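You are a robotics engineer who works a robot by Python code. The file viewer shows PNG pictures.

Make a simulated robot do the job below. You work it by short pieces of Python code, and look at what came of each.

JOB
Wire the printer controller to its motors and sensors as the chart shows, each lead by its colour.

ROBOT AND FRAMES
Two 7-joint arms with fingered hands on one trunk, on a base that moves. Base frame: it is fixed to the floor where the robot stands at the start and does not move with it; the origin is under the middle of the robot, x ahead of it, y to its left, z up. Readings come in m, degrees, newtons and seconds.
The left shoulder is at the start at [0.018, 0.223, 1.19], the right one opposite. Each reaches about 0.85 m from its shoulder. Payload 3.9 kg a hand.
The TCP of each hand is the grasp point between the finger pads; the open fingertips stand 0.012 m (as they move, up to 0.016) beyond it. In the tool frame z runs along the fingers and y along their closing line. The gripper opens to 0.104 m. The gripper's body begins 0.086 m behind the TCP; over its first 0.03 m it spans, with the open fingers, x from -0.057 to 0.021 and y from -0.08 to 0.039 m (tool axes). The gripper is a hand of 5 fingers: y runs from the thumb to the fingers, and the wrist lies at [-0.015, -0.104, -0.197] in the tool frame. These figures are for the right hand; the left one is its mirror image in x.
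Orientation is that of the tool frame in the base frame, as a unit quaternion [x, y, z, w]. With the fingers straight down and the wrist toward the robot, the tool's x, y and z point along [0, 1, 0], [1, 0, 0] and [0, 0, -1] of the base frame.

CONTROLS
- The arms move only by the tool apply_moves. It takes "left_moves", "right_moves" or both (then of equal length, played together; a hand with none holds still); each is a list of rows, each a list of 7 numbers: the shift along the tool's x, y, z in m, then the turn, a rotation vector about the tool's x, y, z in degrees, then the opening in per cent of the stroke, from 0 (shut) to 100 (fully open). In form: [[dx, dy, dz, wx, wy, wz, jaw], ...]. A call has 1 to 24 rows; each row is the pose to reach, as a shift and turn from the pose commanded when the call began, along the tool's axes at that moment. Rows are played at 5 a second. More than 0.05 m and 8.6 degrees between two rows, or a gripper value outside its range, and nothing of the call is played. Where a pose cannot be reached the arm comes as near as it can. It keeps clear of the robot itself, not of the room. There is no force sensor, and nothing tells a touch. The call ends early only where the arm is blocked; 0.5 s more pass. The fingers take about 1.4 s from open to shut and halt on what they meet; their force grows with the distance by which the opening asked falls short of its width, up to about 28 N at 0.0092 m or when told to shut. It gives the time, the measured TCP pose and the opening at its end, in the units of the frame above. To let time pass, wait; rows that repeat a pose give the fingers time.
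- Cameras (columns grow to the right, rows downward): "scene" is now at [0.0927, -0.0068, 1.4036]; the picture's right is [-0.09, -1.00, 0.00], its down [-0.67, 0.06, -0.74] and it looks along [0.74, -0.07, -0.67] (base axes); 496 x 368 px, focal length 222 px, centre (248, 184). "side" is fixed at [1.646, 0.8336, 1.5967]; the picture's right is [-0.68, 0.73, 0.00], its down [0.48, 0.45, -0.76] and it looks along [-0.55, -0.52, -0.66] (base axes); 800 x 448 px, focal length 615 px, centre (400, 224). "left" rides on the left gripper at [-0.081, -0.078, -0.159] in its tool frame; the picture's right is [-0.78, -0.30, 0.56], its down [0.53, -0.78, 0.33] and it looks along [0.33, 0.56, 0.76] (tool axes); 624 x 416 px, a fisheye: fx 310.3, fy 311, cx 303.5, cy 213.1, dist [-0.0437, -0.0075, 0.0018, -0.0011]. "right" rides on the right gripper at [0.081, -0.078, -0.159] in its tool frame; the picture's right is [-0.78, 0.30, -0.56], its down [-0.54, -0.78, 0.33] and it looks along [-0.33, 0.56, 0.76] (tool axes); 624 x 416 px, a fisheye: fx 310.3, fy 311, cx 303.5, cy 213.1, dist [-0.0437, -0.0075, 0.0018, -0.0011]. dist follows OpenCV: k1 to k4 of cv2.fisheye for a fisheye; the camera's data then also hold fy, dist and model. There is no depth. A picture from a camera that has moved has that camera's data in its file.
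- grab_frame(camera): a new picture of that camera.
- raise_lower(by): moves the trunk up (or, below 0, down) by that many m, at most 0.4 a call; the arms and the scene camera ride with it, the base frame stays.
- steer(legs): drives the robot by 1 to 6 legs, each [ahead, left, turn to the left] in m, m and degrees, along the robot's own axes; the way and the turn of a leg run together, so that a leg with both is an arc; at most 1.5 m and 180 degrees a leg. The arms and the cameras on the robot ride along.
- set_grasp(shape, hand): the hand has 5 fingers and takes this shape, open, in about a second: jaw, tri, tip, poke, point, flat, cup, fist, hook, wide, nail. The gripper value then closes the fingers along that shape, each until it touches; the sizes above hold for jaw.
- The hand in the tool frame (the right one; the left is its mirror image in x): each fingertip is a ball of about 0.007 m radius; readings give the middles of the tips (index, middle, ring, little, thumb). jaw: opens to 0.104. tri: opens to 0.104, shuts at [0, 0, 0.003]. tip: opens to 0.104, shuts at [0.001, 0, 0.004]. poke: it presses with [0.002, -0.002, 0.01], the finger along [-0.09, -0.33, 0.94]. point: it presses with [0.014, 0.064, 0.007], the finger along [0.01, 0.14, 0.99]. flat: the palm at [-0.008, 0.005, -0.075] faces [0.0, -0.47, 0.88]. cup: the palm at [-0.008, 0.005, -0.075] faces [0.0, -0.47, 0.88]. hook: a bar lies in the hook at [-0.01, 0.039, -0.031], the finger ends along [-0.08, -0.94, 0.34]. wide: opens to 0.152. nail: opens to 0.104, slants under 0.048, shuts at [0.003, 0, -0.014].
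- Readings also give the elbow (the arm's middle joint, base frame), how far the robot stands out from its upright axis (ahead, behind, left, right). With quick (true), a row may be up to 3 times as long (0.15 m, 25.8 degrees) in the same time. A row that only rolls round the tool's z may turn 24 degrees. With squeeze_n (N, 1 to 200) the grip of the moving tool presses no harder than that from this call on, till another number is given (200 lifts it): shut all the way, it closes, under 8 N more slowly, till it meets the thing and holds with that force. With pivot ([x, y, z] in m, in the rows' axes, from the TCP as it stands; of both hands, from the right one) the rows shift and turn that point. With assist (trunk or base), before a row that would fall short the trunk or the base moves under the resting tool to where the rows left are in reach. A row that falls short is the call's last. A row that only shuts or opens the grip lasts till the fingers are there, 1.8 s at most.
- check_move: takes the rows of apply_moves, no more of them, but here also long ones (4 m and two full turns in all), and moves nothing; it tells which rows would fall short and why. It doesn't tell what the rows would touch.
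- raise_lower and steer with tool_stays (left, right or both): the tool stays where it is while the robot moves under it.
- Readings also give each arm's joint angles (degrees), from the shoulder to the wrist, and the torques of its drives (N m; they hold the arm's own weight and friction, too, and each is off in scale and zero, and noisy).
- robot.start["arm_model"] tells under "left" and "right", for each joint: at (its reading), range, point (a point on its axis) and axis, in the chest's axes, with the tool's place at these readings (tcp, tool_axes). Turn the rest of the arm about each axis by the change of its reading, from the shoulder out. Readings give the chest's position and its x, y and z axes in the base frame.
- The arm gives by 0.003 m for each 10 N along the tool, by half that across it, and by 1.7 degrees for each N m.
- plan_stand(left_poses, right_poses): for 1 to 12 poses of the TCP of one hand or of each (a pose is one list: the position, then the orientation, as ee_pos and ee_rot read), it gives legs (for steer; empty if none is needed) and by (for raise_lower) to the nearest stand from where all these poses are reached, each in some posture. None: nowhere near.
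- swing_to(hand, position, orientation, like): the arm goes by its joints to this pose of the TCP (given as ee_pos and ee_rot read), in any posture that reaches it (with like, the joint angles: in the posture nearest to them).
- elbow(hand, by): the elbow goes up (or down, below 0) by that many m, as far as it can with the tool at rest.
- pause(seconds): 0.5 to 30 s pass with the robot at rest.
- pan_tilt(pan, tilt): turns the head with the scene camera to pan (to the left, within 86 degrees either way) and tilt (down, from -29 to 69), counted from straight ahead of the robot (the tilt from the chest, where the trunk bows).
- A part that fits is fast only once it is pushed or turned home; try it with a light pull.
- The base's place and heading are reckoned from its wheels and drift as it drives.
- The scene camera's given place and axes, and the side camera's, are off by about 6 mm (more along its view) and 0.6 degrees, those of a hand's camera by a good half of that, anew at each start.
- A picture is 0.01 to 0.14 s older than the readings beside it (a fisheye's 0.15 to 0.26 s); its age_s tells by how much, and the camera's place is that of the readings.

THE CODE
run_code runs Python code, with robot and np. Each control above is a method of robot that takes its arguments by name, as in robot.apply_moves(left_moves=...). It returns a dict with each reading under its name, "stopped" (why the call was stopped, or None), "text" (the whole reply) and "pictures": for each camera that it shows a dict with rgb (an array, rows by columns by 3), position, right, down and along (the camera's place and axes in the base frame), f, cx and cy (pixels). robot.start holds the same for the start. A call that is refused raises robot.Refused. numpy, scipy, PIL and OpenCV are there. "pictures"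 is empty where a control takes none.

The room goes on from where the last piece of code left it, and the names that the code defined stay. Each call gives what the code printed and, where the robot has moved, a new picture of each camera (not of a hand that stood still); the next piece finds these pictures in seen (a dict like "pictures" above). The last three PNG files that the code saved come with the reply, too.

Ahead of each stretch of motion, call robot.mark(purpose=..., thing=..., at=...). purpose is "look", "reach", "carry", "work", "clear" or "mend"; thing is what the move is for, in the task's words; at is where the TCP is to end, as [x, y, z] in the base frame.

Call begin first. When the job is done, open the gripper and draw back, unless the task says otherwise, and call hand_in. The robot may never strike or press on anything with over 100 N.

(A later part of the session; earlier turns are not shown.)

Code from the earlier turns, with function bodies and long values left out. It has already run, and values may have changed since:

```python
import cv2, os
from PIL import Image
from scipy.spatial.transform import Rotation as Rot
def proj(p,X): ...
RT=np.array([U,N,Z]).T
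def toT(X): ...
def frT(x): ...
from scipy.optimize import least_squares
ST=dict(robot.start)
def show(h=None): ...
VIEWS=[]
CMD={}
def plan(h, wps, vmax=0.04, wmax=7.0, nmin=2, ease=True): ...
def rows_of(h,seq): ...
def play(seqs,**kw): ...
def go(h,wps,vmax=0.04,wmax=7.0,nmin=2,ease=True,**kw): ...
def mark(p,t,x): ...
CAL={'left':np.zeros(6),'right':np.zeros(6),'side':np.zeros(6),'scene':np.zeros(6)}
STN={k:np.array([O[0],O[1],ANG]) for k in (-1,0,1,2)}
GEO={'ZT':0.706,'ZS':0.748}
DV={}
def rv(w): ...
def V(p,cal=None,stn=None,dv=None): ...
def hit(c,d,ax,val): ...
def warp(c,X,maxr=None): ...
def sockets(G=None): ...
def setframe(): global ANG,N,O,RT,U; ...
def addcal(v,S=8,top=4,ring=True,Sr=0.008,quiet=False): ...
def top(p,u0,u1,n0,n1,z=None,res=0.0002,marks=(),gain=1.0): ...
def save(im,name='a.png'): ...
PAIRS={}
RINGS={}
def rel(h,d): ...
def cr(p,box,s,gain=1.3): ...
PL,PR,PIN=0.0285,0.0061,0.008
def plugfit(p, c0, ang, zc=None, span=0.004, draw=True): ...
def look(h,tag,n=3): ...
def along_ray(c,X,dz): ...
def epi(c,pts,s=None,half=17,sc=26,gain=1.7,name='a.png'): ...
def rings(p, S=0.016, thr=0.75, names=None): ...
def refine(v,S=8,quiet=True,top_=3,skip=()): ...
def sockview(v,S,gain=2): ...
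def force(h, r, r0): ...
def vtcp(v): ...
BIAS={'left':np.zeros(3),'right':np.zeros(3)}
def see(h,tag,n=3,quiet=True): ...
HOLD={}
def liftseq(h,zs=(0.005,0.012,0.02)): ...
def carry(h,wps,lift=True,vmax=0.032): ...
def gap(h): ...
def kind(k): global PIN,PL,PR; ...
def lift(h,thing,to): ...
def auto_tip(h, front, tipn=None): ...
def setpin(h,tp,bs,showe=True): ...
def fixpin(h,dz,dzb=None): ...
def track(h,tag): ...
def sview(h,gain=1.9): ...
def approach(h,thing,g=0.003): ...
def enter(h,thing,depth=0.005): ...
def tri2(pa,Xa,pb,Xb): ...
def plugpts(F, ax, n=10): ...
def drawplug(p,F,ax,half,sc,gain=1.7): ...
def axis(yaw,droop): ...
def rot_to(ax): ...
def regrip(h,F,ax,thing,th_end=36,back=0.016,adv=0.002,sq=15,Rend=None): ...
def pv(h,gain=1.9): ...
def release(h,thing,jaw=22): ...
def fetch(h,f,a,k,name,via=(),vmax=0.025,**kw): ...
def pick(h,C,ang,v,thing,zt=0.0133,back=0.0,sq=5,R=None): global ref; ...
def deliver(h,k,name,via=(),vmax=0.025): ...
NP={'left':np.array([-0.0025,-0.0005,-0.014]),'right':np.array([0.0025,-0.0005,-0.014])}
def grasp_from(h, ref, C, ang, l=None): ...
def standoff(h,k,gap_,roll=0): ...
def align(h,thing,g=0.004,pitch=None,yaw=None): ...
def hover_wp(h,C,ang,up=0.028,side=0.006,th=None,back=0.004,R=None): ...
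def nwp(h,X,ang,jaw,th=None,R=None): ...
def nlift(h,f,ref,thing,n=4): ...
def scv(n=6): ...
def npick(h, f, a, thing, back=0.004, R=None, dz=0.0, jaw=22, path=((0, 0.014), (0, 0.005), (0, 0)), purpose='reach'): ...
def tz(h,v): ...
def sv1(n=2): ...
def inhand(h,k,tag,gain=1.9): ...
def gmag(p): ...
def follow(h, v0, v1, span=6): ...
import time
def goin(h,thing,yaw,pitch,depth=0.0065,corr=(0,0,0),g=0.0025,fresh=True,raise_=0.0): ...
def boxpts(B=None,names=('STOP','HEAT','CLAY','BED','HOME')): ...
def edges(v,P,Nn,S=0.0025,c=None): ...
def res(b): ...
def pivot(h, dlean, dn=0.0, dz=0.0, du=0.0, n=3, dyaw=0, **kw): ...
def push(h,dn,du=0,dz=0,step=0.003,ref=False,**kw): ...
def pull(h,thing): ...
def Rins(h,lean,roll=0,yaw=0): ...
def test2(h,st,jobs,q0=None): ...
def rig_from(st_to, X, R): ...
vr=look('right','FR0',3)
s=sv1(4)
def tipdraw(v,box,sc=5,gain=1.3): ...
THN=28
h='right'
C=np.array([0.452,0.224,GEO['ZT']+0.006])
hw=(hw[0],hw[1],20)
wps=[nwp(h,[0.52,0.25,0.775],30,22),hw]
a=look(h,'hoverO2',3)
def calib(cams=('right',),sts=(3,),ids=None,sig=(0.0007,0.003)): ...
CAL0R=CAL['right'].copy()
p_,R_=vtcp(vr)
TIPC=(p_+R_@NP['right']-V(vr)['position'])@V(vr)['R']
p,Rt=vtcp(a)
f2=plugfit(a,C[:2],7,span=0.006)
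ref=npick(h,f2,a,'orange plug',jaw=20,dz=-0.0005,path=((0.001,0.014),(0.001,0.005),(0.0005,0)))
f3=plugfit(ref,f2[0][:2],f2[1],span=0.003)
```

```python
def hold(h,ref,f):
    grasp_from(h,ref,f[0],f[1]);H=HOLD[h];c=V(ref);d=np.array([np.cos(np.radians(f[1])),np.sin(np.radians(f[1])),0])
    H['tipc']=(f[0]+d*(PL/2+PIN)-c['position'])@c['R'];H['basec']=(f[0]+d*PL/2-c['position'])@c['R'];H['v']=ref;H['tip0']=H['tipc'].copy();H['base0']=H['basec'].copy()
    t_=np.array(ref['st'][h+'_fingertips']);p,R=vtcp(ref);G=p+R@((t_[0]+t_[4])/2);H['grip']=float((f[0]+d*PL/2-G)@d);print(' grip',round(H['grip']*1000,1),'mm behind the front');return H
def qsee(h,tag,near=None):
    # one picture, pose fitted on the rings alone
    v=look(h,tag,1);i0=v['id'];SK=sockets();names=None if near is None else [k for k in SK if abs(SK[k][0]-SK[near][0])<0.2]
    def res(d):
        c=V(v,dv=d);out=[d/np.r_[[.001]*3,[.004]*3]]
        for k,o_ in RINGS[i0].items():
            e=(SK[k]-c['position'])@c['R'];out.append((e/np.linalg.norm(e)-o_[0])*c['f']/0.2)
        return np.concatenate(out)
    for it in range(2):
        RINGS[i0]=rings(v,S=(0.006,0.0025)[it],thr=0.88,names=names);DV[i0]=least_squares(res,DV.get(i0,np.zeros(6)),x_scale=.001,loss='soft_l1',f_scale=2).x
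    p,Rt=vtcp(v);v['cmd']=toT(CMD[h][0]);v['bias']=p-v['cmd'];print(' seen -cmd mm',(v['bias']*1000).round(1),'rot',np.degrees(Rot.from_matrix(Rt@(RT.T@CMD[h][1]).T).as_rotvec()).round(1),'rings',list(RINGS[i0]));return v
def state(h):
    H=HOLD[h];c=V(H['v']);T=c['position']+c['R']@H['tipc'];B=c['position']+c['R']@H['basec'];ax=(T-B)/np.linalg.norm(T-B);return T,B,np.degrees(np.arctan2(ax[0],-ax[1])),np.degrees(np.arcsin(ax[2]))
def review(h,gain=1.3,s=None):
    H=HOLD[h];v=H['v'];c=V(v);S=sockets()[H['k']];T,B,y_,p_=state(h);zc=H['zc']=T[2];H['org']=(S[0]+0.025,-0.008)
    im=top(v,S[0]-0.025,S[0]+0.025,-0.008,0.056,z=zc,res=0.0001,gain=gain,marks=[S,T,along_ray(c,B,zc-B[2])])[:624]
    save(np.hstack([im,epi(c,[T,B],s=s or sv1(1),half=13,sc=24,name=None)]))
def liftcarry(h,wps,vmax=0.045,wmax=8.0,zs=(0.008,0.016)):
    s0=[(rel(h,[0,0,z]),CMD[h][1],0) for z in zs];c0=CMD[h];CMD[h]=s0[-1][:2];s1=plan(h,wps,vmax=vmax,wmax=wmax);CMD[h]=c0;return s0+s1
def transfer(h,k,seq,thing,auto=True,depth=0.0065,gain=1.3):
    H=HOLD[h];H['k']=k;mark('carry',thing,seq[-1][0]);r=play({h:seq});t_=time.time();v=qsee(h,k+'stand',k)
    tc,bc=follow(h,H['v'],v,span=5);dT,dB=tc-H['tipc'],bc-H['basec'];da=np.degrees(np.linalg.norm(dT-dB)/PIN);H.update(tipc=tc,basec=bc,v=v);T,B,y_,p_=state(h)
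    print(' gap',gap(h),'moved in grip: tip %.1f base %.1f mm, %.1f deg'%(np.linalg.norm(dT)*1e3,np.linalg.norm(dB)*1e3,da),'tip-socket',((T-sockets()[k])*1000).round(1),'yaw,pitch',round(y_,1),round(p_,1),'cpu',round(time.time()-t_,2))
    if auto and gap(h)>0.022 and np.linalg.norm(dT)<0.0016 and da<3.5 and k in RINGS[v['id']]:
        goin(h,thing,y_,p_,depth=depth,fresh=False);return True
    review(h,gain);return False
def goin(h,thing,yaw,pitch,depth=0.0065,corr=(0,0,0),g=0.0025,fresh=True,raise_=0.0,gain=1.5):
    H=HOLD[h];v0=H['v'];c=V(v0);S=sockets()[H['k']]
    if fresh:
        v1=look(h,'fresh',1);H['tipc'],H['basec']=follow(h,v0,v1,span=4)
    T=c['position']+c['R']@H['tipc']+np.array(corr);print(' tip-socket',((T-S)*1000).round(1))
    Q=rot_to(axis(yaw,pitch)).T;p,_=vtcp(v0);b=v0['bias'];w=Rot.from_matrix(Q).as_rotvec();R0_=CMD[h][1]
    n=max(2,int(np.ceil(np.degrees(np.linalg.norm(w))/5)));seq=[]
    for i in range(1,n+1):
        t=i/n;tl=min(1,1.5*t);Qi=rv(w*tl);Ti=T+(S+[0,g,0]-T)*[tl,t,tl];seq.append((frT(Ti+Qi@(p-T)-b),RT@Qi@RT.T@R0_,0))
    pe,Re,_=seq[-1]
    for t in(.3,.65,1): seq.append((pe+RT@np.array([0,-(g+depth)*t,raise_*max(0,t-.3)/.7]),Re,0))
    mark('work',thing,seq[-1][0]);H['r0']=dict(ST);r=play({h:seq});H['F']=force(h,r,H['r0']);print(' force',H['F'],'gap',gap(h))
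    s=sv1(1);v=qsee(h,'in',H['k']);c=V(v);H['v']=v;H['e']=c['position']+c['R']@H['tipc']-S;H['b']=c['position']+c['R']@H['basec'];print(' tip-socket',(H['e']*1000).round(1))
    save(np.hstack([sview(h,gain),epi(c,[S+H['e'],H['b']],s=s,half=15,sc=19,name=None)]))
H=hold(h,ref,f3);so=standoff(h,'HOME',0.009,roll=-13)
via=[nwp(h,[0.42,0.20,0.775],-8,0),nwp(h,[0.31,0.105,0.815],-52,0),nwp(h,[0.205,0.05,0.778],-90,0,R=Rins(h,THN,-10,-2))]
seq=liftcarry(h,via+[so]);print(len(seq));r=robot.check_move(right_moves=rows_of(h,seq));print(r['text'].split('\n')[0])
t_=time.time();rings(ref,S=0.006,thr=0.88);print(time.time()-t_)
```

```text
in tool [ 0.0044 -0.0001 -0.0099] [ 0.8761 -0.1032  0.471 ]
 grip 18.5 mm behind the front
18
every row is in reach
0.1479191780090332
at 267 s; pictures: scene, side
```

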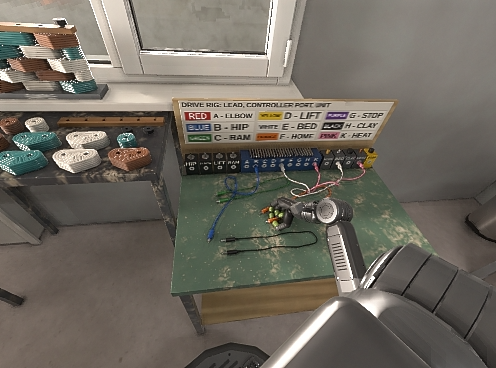

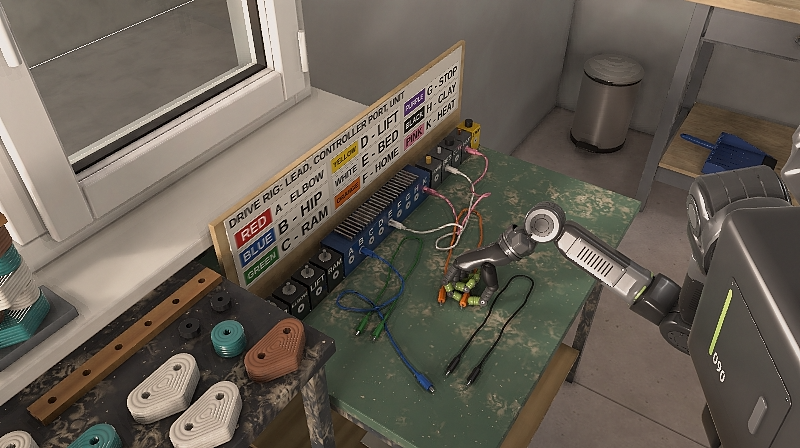

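```python
ok=transfer(h,'HOME',seq,'orange plug into HOME');print(ok);save(np.hstack([cr(x,(227,205,367,335),4,1.3) for x in(ref,H['v'])]),'b.png')
```

```text
right T [0.1911 0.0366 0.7285] err mm [2.  0.5 0.5] deg 0.34 w 0.0066 t 271.4
 seen -cmd mm [ 1.7  2.3 -0.6] rot [ 0.5 -0.3  0.1] rings ['CLAY', 'HOME', 'H']
 follow [ 0.4 -0.4  2.8] [-0.4  3.5  0.7] 0.46 0.47
 gap 0.0247 moved in grip: tip 2.9 base 2.4 mm, 2.2 deg tip-socket [ 3.6 11.5 -1.7] yaw,pitch 2.4 -1.2 cpu 3.17
False
at 273 s; pictures: scene, right, side, a.png, b.png
```

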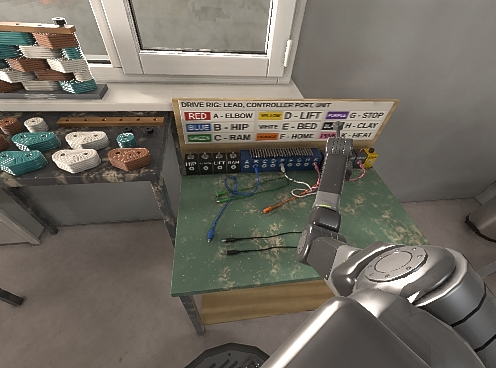

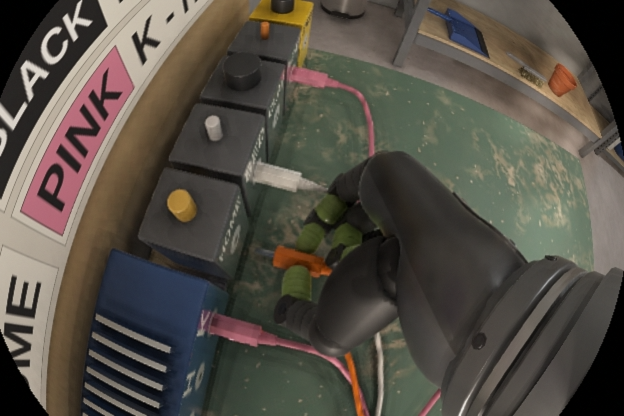

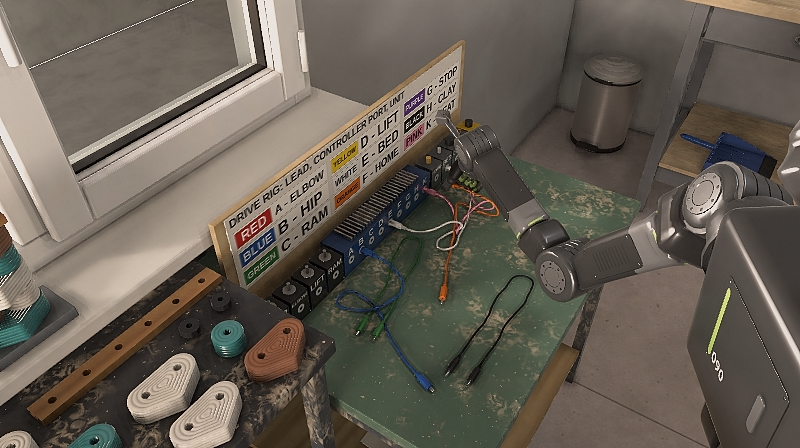

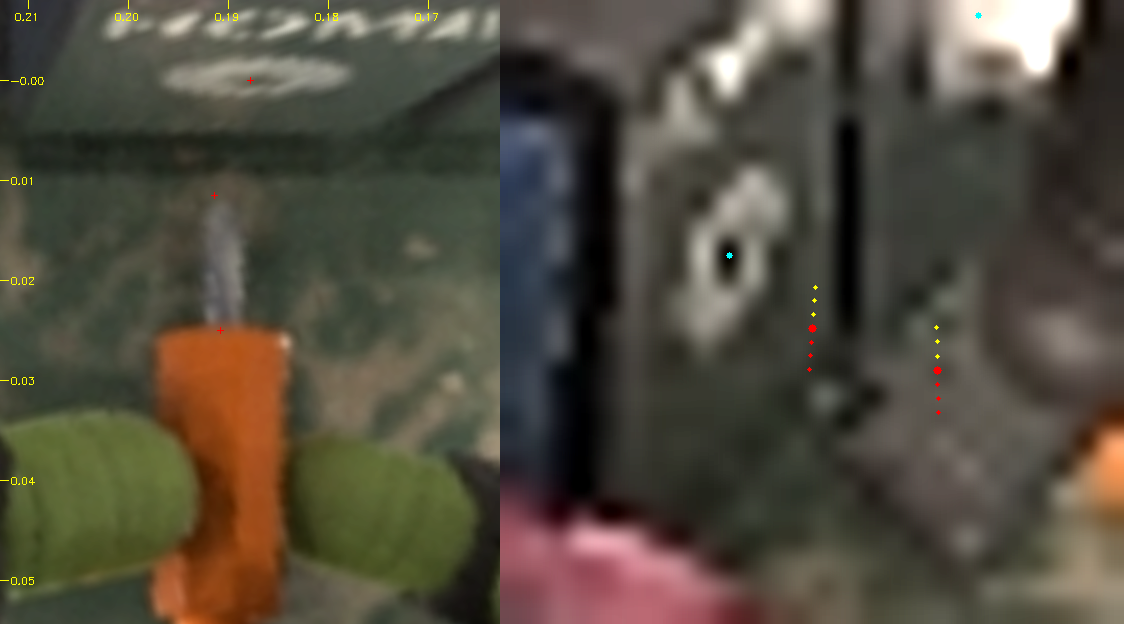

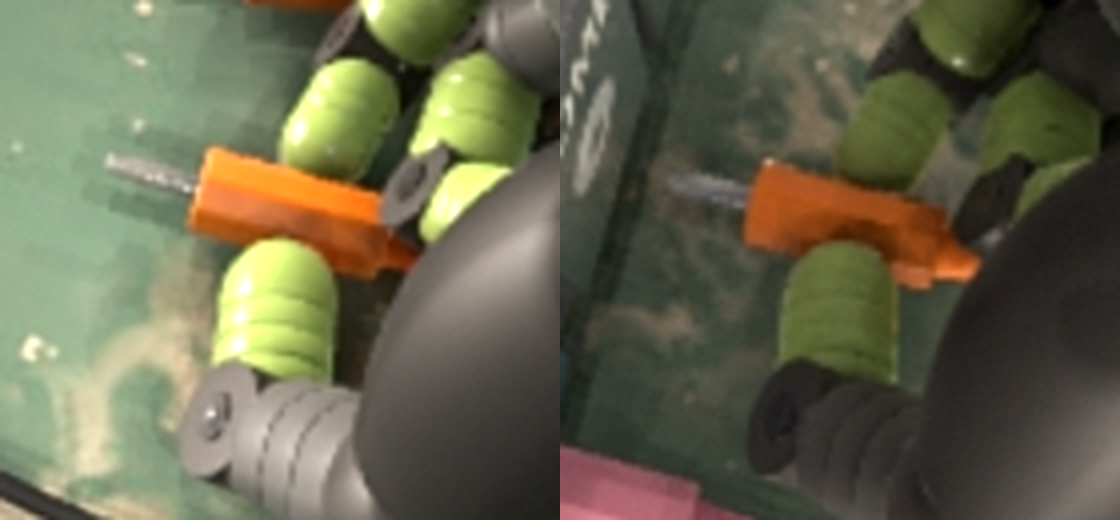

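```python
def between(h,v,B,T):
    # where the plug's axis (as seen) meets the mid-plane between the two tips
    c=V(v);p,R=vtcp(v);t_=np.array(v['st'][h+'_fingertips']);A0,A1=p+R@t_[0],p+R@t_[4];G=(A0+A1)/2;y=(A0-A1)/np.linalg.norm(A0-A1);ax=(T-B)/np.linalg.norm(T-B);X=B+ax*((G-B)@ax)
    d=X-c['position'];X2=c['position']+d*((G-c['position'])@y)/(d@y);return G,X,X2
for vv_,tc,bc in((ref,H['tip0'],H['base0']),(H['v'],H['tipc'],H['basec'])):
    c=V(vv_);G,X,X2=between(h,vv_,c['position']+c['R']@bc,c['position']+c['R']@tc);print(G,(X-G)*1000,(X2-G)*1000,vv_['st']['right_fingertips'][0],vv_['st']['right_fingertips'][4])
save(np.hstack([tipdraw(x,(245,215,345,315),sc=8,gain=g_) for x,g_ in((ref,1.0),(H['v'],2.0))]))
```

```text
[0.4493 0.2245 0.7092] [ 0.3376 -1.2608 -4.4229] [ 0.0891  0.0805 -1.6139] [0.0028, 0.012, -0.0152] [0.0024, -0.0138, -0.0166]
[0.19   0.0426 0.7414] [ 0.1474  0.0814 -3.7102] [ 0.5419  0.0016 -1.8329] [0.0032, 0.0104, -0.0131] [0.0018, -0.0142, -0.0154]
at 273 s; pictures: a.png
```

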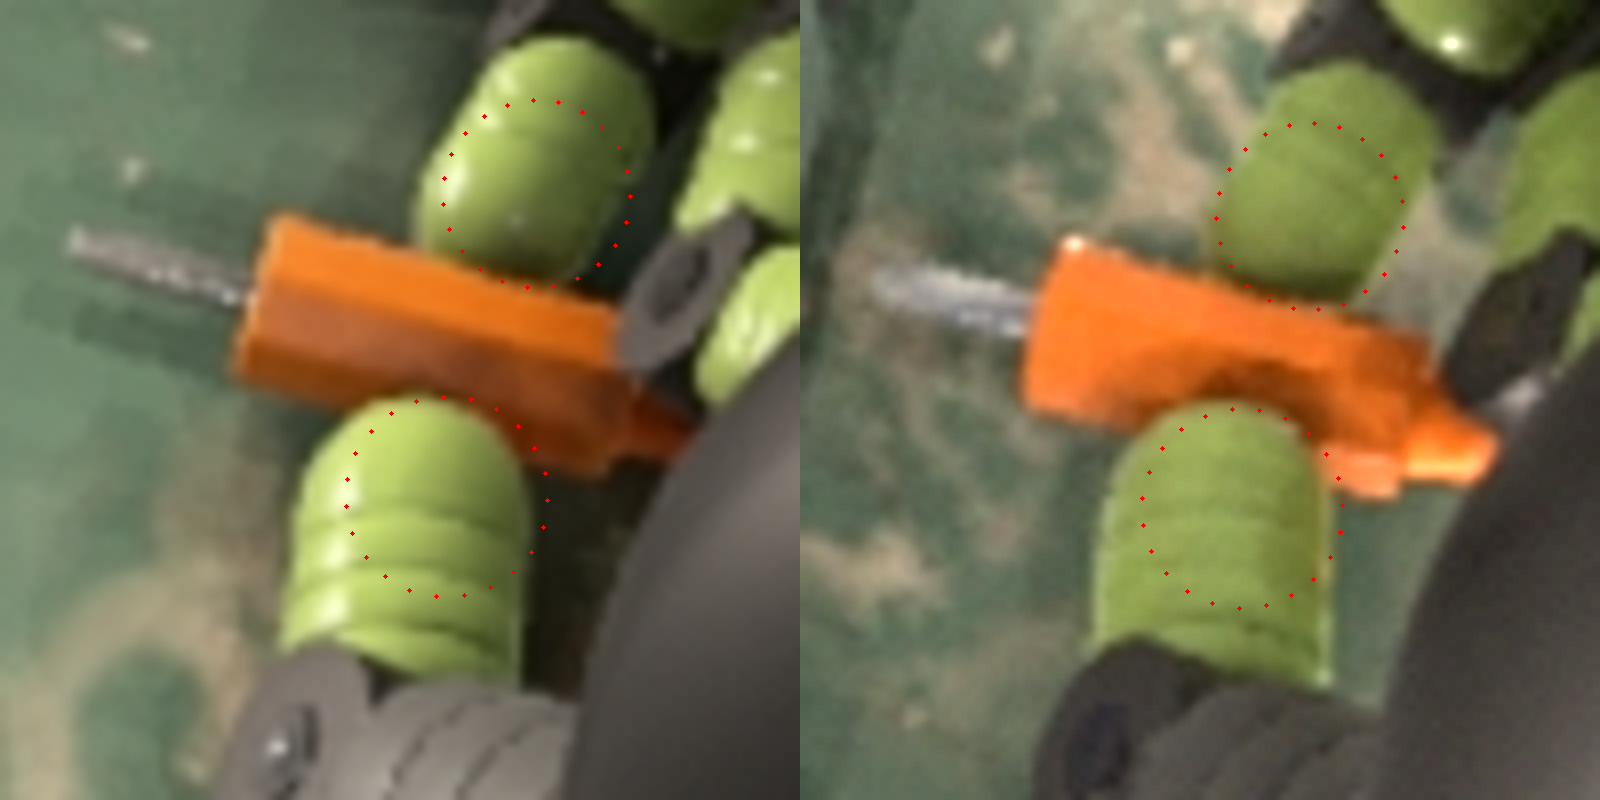

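```python
setpin(h,(222,197),(225,329),showe=False);fixpin(h,-0.6,-0.6);goin(h,'orange plug into HOME',yaw=0,pitch=0)
```

```text
tip-socket [ 2.7 11.6 -2.3]
 follow [0.4 0.5 1.6] [0.2 1.6 3.2] 0.48 0.44
 tip-socket [ 3.  11.7 -2.4]
 right T [0.186  0.0185 0.7314] err mm [-0.2  0.6  0.9] deg 0.37 w 0.0065 t 279.2
 force [-0.4 -3.9 -0.5] gap 0.0231
 seen -cmd mm [ 0.2 -1.7  1.7] rot [-0.  -0.2  0.1] rings []
 tip-socket [ -1.6 -10.5   2.5]
at 279 s; pictures: scene, right, side, a.png
```

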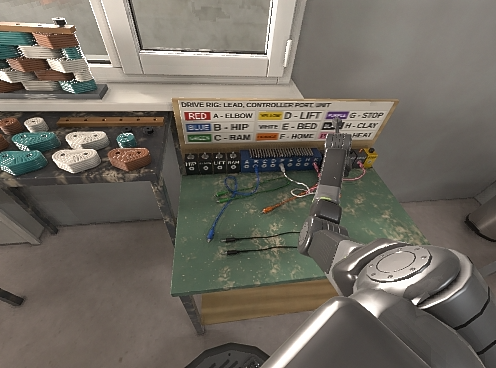

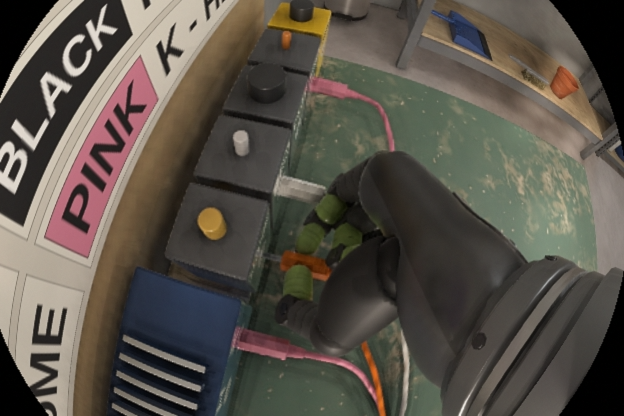

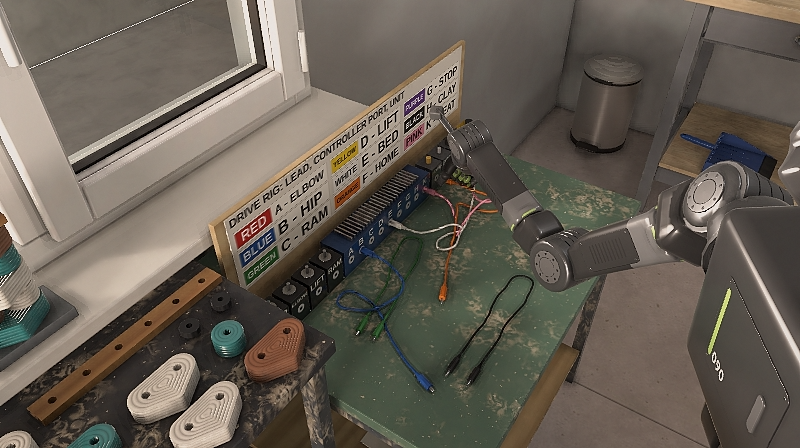

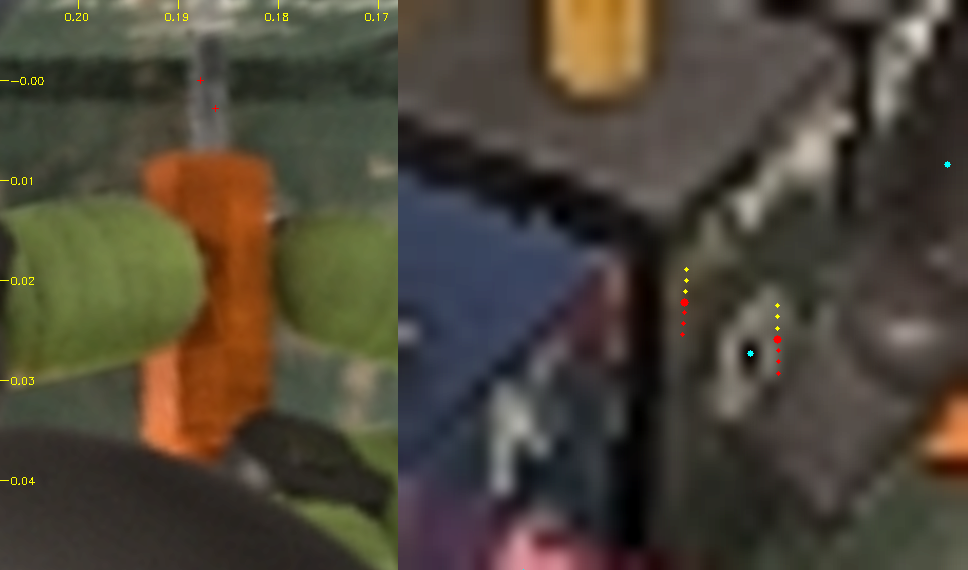

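```python
vi=H['v'];refine(vi,quiet=False);S=sockets()['HOME'];c=V(vi);print(c['position'],(vtcp(vi)[0]-vi['cmd'])*1000)
def face(v,S,hw=0.016,res=0.00008,gain=1.5,marks=()):
    us=np.arange(S[0]+hw,S[0]-hw,-res);zs=np.arange(S[2]+hw,S[2]-hw,-res);uu,zz=np.meshgrid(us,zs);im,_=warp(V(v),np.stack([uu,0*uu,zz],-1));im=np.clip(im*gain,0,255).astype(np.uint8)
    cv2.drawMarker(im,(len(us)//2,len(zs)//2),(255,0,0),0,9,1);return im
ss=dict(seen['side']);ss.update(cam='side',stance=-1,id=-5)
save(np.hstack([cr(vi,(235,215,315,305),8,2.6),cr(dict(rgb=seen['right']['rgb']),(235,215,315,305),8,2.6)]),'a.png')
save(np.hstack([face(ss,S,gain=2.4),face(s,S,gain=2.4),top(vi,S[0]-0.02,S[0]+0.02,-0.012,0.028,z=S[2],res=0.0001,gain=2.4,marks=[S])[:400,:400]]),'b.png')
save(top(vi,0.1,0.24,-0.055,0.01,z=0.7725,res=0.0002,gain=1.8,marks=[[u_+i*0.021,n_,0] for i in(-1,1) for u_ in(0.141,0.188) for n_ in(0,-0.02)]),'c.png')
```

```text
dv [ 3.8  1.5  0.6 -2.5  3.1 -0.3] tab [52, 52, 49] {}
[0.2237 0.0185 0.9208] [0.7443 2.9722 0.8597]
Traceback (most recent call last):
  File "code137", line 7, in <module>
    save(np.hstack([face(ss,S,gain=2.4),face(s,S,gain=2.4),top(vi,S[0]-0.02,S[0]+0.02,-0.012,0.028,z=S[2],res=0.0001,gain=2.4,marks=[S])[:400,:400]]),'b.png')
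         ~~~~~~~~~^^^^^^^^^^^^^^^^^^^^^^^^^^^^^^^^^^^^^^^^^^^^^^^^^^^^^^^^^^^^^^^^^^^^^^^^^^^^^^^^^^^^^^^^^^^^^^^^^^^^^^^^^^^^^^^^^^^^^^^^^^^^^^^^^^^
ValueError: all the input array dimensions except for the concatenation axis must match exactly, but along dimension 0, the array at index 0 has size 401 and the array at index 2 has size 400
at 279 s; pictures: a.png
```

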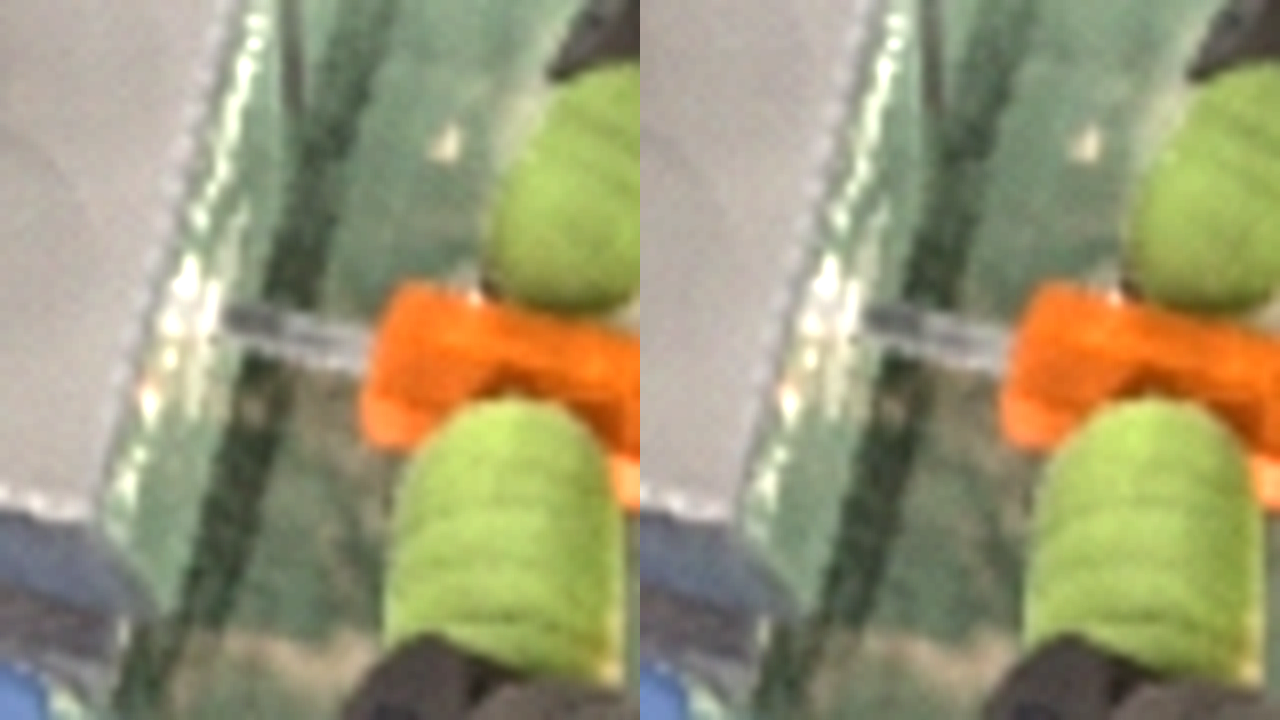

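```python
save(np.hstack([face(ss,S,gain=2.4)[:400,:400],face(s,S,gain=2.4)[:400,:400],top(vi,S[0]-0.02,S[0]+0.02,-0.012,0.028,z=S[2],res=0.0001,gain=2.4,marks=[S])[:400,:400]]),'b.png')
save(top(vi,0.1,0.24,-0.055,0.01,z=0.7725,res=0.0002,gain=1.8,marks=[[u_+i*0.021,n_,0] for i in(-1,1) for u_ in(0.141,0.188) for n_ in(0,-0.02)]),'c.png')
q=proj(V(ss),S).round().astype(int);save(np.hstack([cr(x,(q[0]-10,q[1]-12,q[0]+18,q[1]+14),22,2.6) for x in(ss,s)]),'a.png')
```

```text
at 279 s; pictures: b.png, c.png, a.png
```

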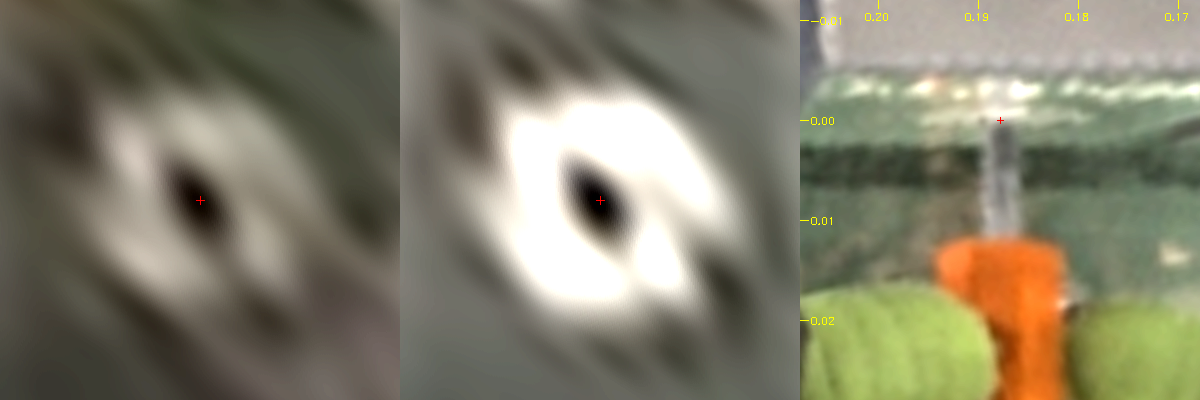

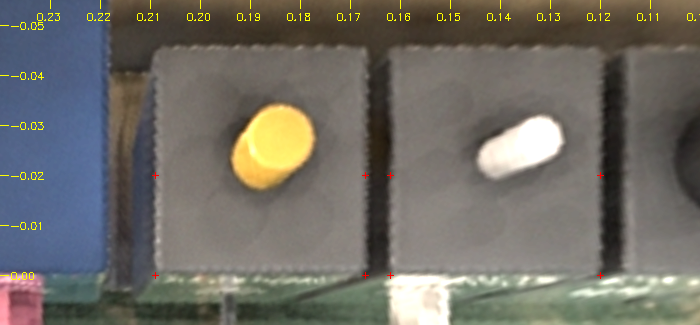

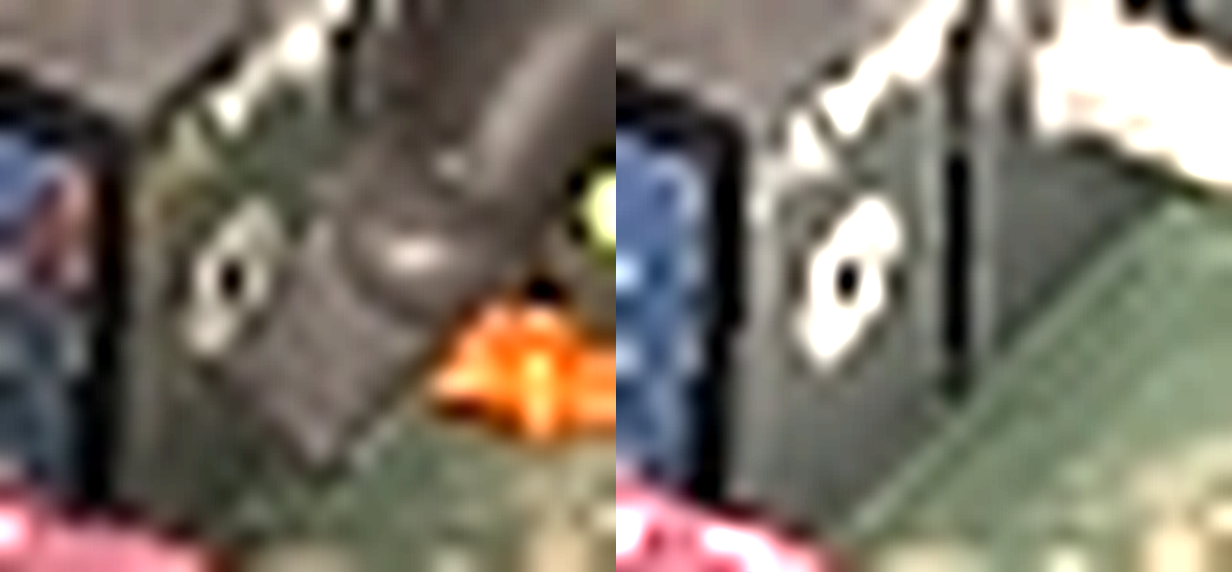

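```python
R=CMD[h][1];mark('work','orange plug into HOME',rel(h,[0,-0.005,0.001]))
r=play({h:[(rel(h,[0,0.0005,0.0008]),R,0),(rel(h,[0,-0.0025,0.001]),R,0),(rel(h,[0,-0.0055,0.001]),R,0)]},squeeze_n=14);H['F']=force(h,r,H['r0']);print(H['F'],gap(h),ST[h+'_fingertips'][0],ST[h+'_fingertips'][4])
H['v']=see(h,'in3',1);save(np.hstack([pv(h,2.2),cr(H['v'],(235,200,349,314),5,2.2)]))
```

```text
right T [0.1858 0.0162 0.7317] err mm [-0.3  3.8  0.2] deg 0.34 w 0.0059 t 280.2
[ -0.3 -11.3  -1.4] 0.0228 [0.0032, 0.0096, -0.0124] [0.0016, -0.0129, -0.0157]
 seen TCP [0.1866 0.0179 0.7315] -cmd mm [0.4 5.5 0.1] rot [ 0.3 -0.3 -0.2] rings 0
at 281 s; pictures: scene, side, a.png
```

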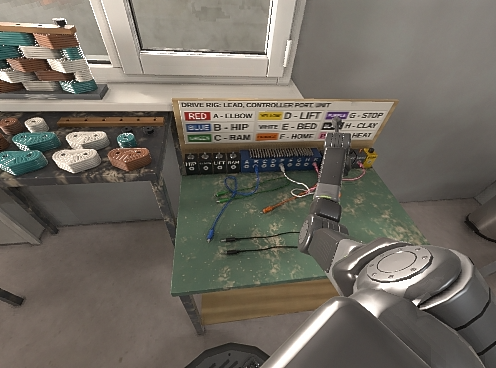

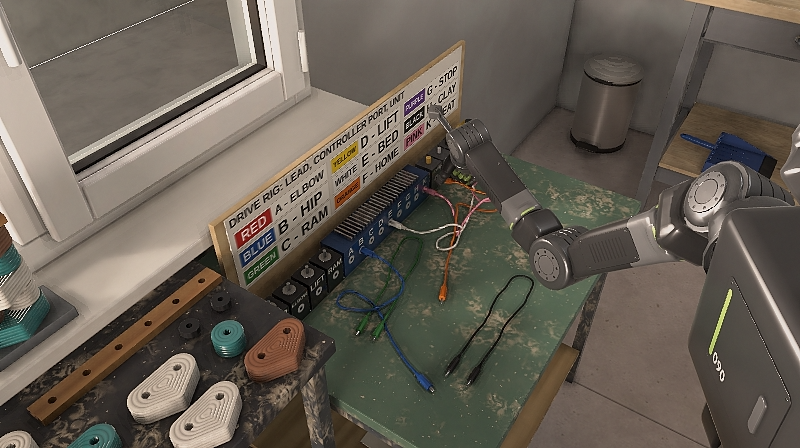

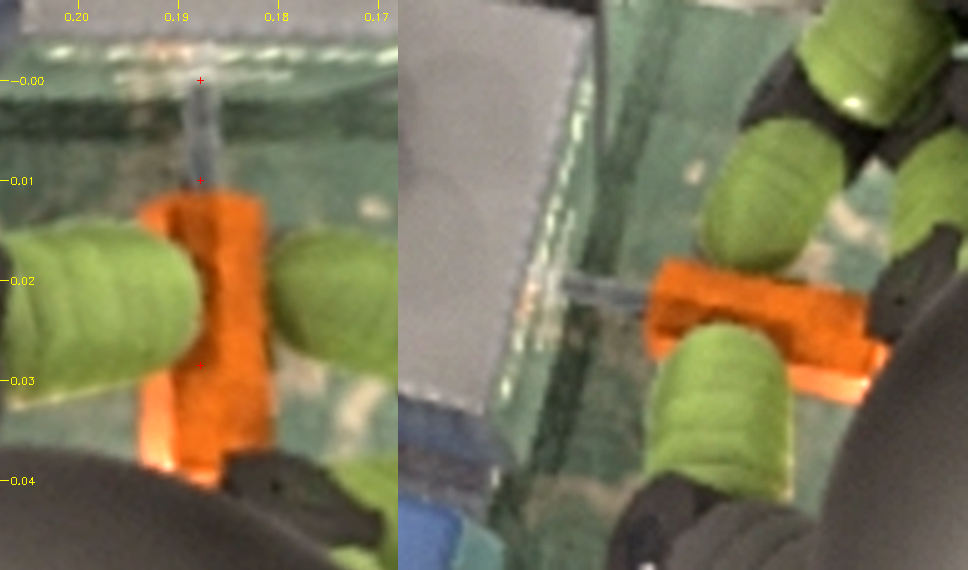

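```python
ss=dict(seen['side']);ss.update(cam='side',stance=-1,id=-5);vi=H['v'];c=V(vi);cs=V(ss)
q=proj(cs,S+[0,0.035,0]).round().astype(int);bx=(q[0]-18,q[1]-11,q[0]+16,q[1]+13);sc_=30;im=np.clip(np.array(Image.fromarray(ss['rgb']).crop(bx).resize((34*sc_,24*sc_),Image.BICUBIC))*1.7,0,255).astype(np.uint8)
F0=S+[0,0.0113,0]
for X in plugpts(F0,np.array([0,-1.,0]),16):
    q=(proj(cs,X)+.5-bx[:2])*sc_;cv2.circle(im,(int(q[0]),int(q[1])),3,(0,255,255),-1)
for n_ in(0.04,0.045,0.05,0.06):
    for dz in(-6,-3,0,3,6):
        q=(proj(cs,along_ray(c,S+[-0.0005,n_,0],dz/1000))+.5-bx[:2])*sc_;cv2.circle(im,(int(q[0]),int(q[1])),5 if dz==0 else 3,(255,0,0) if dz<=0 else (255,255,0),-1)
save(im); p_,R_=vtcp(vi); print([(p_+R_@np.array(ST[h+'_fingertips'][i])-S)*1000 for i in(0,4)])
```

```text
[array([-13.1012,  21.8919,   2.7475]), array([ 8.4813, 22.4158, 10.0701])]
at 281 s; pictures: a.png
```

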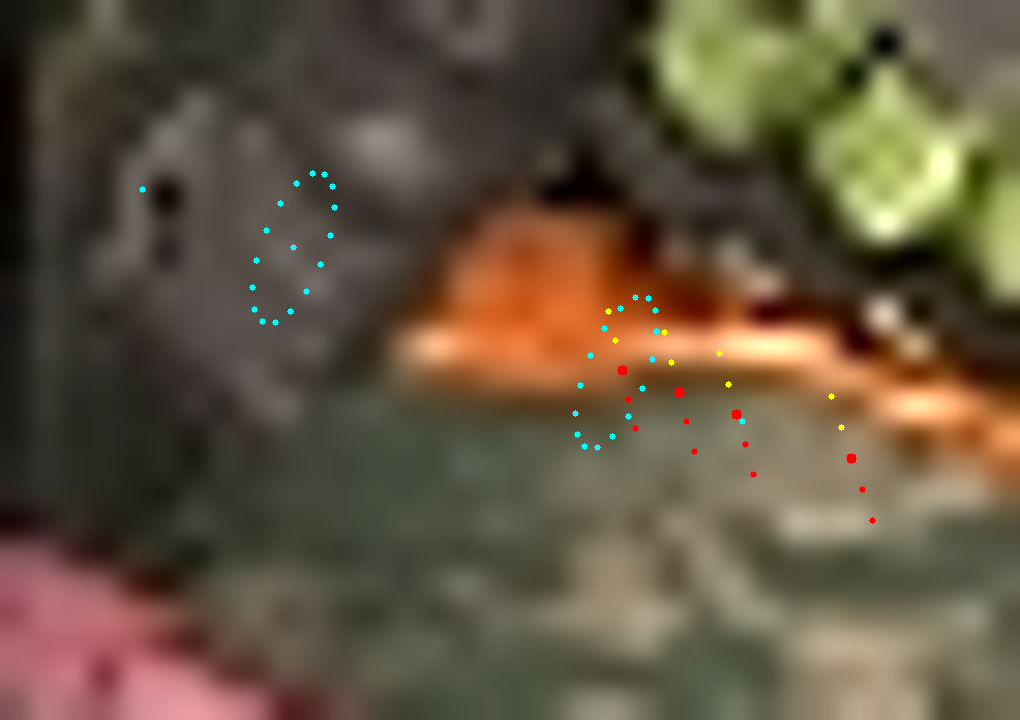

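```python
R=CMD[h][1];mark('work','orange plug into HOME',rel(h,[0,-0.003,-0.004]))
r=play({h:[(rel(h,d),R,0) for d in([0,0.003,-0.002],[0,0.003,-0.004],[0,0,-0.004],[0,-0.003,-0.0038])]});H['F']=force(h,r,H['r0']);print(H['F'],gap(h),ST[h+'_fingertips'][0],ST[h+'_fingertips'][4])
def tail(h,s,nF,gain=1.7,sc_=19):
    H=HOLD[h];S=sockets()[H['k']];c=V(H['v']);cs=V(s);q=proj(cs,S+[0,0.03,0]).round().astype(int);bx=(q[0]-20,q[1]-15,q[0]+20,q[1]+15)
    im=np.clip(np.array(Image.fromarray(s['rgb']).crop(bx).resize((40*sc_,30*sc_),Image.BICUBIC))*gain,0,255).astype(np.uint8)
    for X in plugpts(S+[0,nF,0],np.array([0,-1.,0]),16):
        q=(proj(cs,X)+.5-bx[:2])*sc_;cv2.circle(im,(int(q[0]),int(q[1])),2,(0,255,255),-1)
    for n_ in(nF+PL,nF+PL+0.01):
        for dz in(-6,-3,0,3,6):
            q=(proj(cs,along_ray(c,S+[0,n_,0],dz/1000))+.5-bx[:2])*sc_;cv2.circle(im,(int(q[0]),int(q[1])),4 if dz==0 else 2,(255,0,0) if dz<=0 else (255,255,0),-1)
    return im
s1=sv1(1);H['v']=see(h,'in4',1);save(np.hstack([pv(h,2.2),tail(h,s1,0.006)]))
```

```text
right T [0.1866 0.0135 0.73  ] err mm [0.4 4.1 2.3] deg 0.34 w 0.0057 t 283.1
[ -2.7 -15.   -3.4] 0.0221 [0.0029, 0.0094, -0.0135] [0.0015, -0.0125, -0.0163]
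 seen TCP [0.188  0.0167 0.7293] -cmd mm [1.9 7.3 1.6] rot [ 0.3 -0.3 -0.3] rings 0
at 283 s; pictures: scene, side, a.png
```

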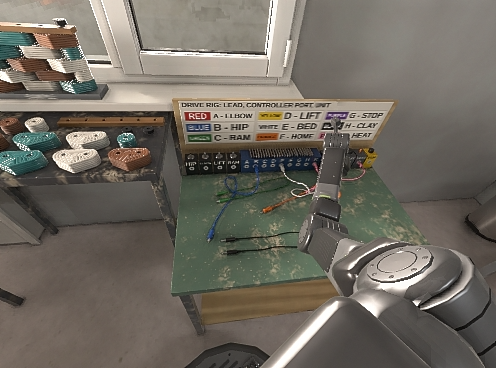

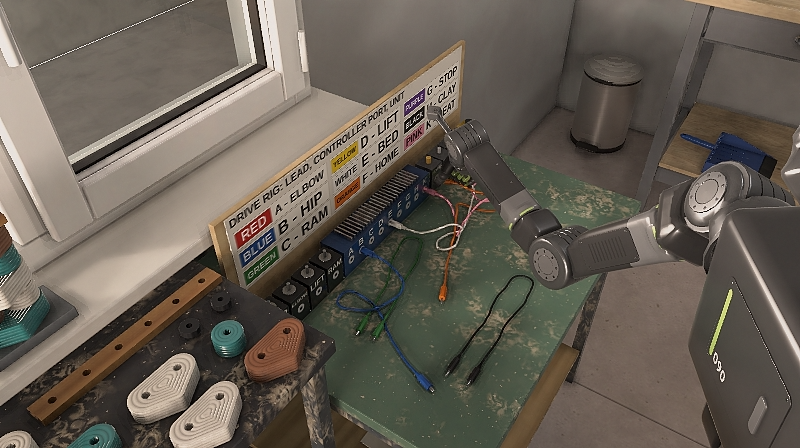

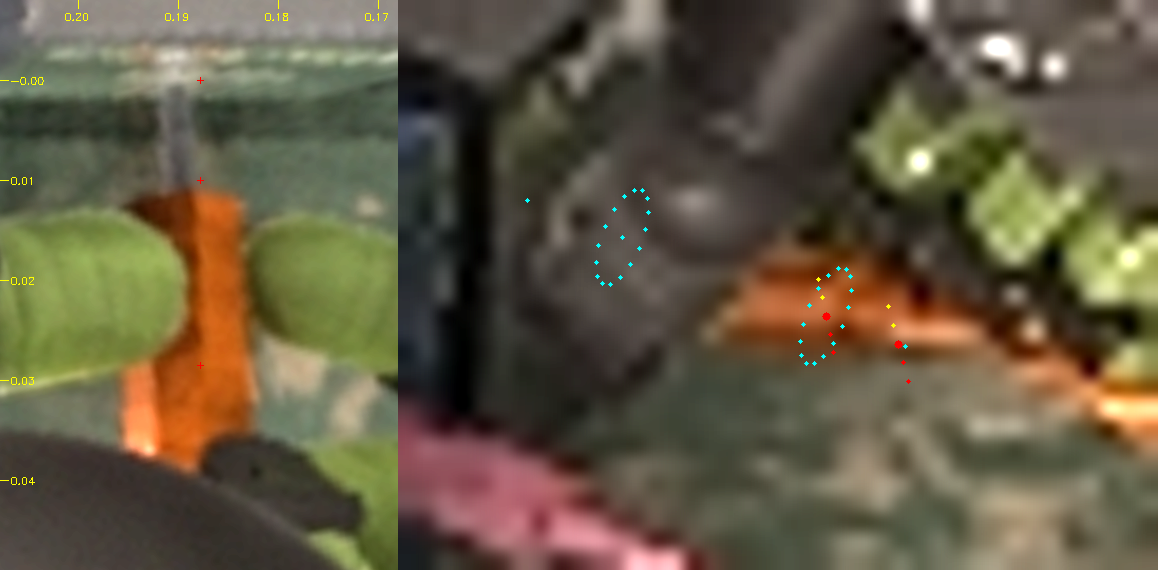

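```python
def rect(v,tc,bc,s0=-0.032,s1=0.017,hw=0.011,res=0.00005):
    # the picture resampled square to the ray through the pin's base, the pin pointing up
    d=bc/np.linalg.norm(bc);ax=(tc-bc);ax=ax-d*(ax@d);ax/=np.linalg.norm(ax);e=np.cross(d,ax);ss_=np.arange(s1,s0,-res);ws=np.arange(-hw,hw,res)
    X=bc+ss_[:,None,None]*ax+ws[None,:,None]*e;c=V(v);q=proj(c,c['position']+X@c['R'].T)
    return cv2.remap(v['rgb'],q[...,0].astype(np.float32),q[...,1].astype(np.float32),cv2.INTER_CUBIC)
print([(x['id'],x['tag']) for x in VIEWS[-8:]])
ims=[]
for x in VIEWS[-7:]:
    if x['tag'] in('fresh','hoverO2'): continue
    im=rect(x,H['tipc'],H['basec'],s0=-0.04,hw=0.01,res=0.00007);im=np.clip(im*(1.1 if x['tag']=='ref' else 2.2),0,255).astype(np.uint8)
    for y in range(0,im.shape[0],50): cv2.line(im,(0,y),(12,y),(255,255,0),1)
    ims.append(im)
save(np.hstack(ims))
```

```text
[(110, 'FR0L'), (111, 'hoverO2'), (112, 'ref'), (113, 'HOMEstand'), (114, 'fresh'), (115, 'in'), (116, 'in3'), (117, 'in4')]
at 283 s; pictures: a.png
```

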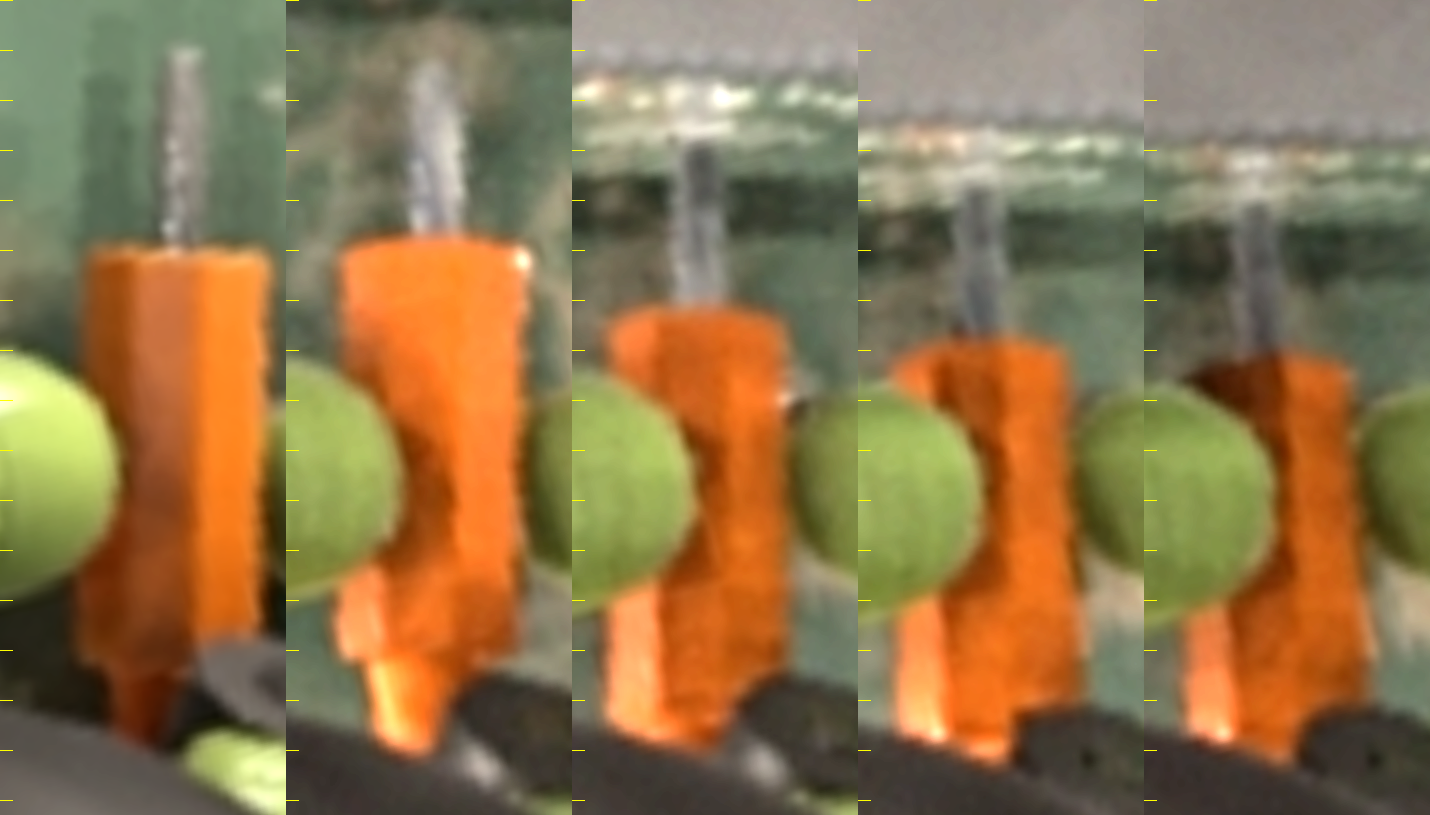

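```python
def outline(v,tc,bc,col,show=False):
    im=rect(v,tc,bc,s0=-0.016,s1=0.02,hw=0.011,res=0.0001).astype(np.float32);lin=(im/255)**2.2
    f=(lin[...,0]-lin[...,1]*1.0)/(lin.sum(-1)+0.01) if col=='orange' else None
    f=lin[...,0]-lin[...,2]*1.0-0.0;f=(im[...,0]-im[...,1])/(im[...,0]+im[...,1]+10)
    hi=np.percentile(f,92);lo=np.median(f[:100]);m=f>(hi+lo)/2
    rows=np.where(m.sum(1)>60)[0];y0=rows[0];xs=np.where(m[y0+25:y0+35].mean(0)>.5)[0];xc=(xs[0]+xs[-1])/2;w=(xs[-1]-xs[0])/10
    out=[]
    for o in(-50,-40,-30,-15,0,15,30,40,50):
        col_=f[max(0,y0-30):y0+35,int(xc+o)-3:int(xc+o)+4].mean(1);a_,b_=col_[:8].mean(),col_[-8:].mean();out.append(y0-30+np.sum(1-np.clip((col_-a_)/(b_-a_),0,1)))
    out=np.array(out)/10;return w,(out-out[4]).round(2)
ca=V(a);dd=np.array([np.cos(np.radians(f2[1])),np.sin(np.radians(f2[1])),0]);tc0=(f2[0]+dd*(PL/2+PIN)-ca['position'])@ca['R'];bc0=(f2[0]+dd*PL/2-ca['position'])@ca['R']
ang_=lambda tc,bc:np.degrees(np.arcsin((tc-bc)@bc/np.linalg.norm(bc)/np.linalg.norm(tc-bc)))
print('hover a',ang_(tc0,bc0),outline(a,tc0,bc0,'orange'));print('ref a',ang_(H['tip0'],H['base0']))
for i in range(112,118): print(VIEWS[i]['tag'],outline(VIEWS[i],H['tipc'],H['basec'],'orange'))
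save(np.hstack([rect(a,tc0,bc0,s0=-0.04,hw=0.01,res=0.00007),rect(ref,H['tip0'],H['base0'],s0=-0.04,hw=0.01,res=0.00007)]))
```

```text
hover a 5.453594614571655 (np.float64(13.2), array([ 0.16, -0.  , -0.19, -0.32,  0.  , -0.14, -0.23, -0.14,  0.04]))
ref a 3.8280576890877764
ref (np.float64(13.3), array([-0.46, -0.49, -0.54, -0.37,  0.  ,  0.  , -0.19, -0.07, -0.12]))
HOMEstand (np.float64(13.1), array([ 0.29,  0.12, -0.01,  0.03,  0.  ,  0.08, -0.09,  0.06,  0.24]))
fresh (np.float64(12.9), array([ 0.66,  0.37,  0.08,  0.  ,  0.  , -0.  , -0.08,  0.26,  0.55]))
in (np.float64(12.4), array([ 0.26,  0.07,  0.09,  0.04,  0.  , -0.07, -0.13,  0.09,  0.25]))
in3 (np.float64(12.0), array([ 0.79,  0.47,  0.52, -0.11,  0.  , -0.  ,  0.11,  0.35,  0.62]))
in4 (np.float64(10.1), array([0.26, 0.44, 0.57, 0.13, 0.  , 0.27, 0.4 , 0.59, 1.05]))
at 283 s; pictures: a.png
```

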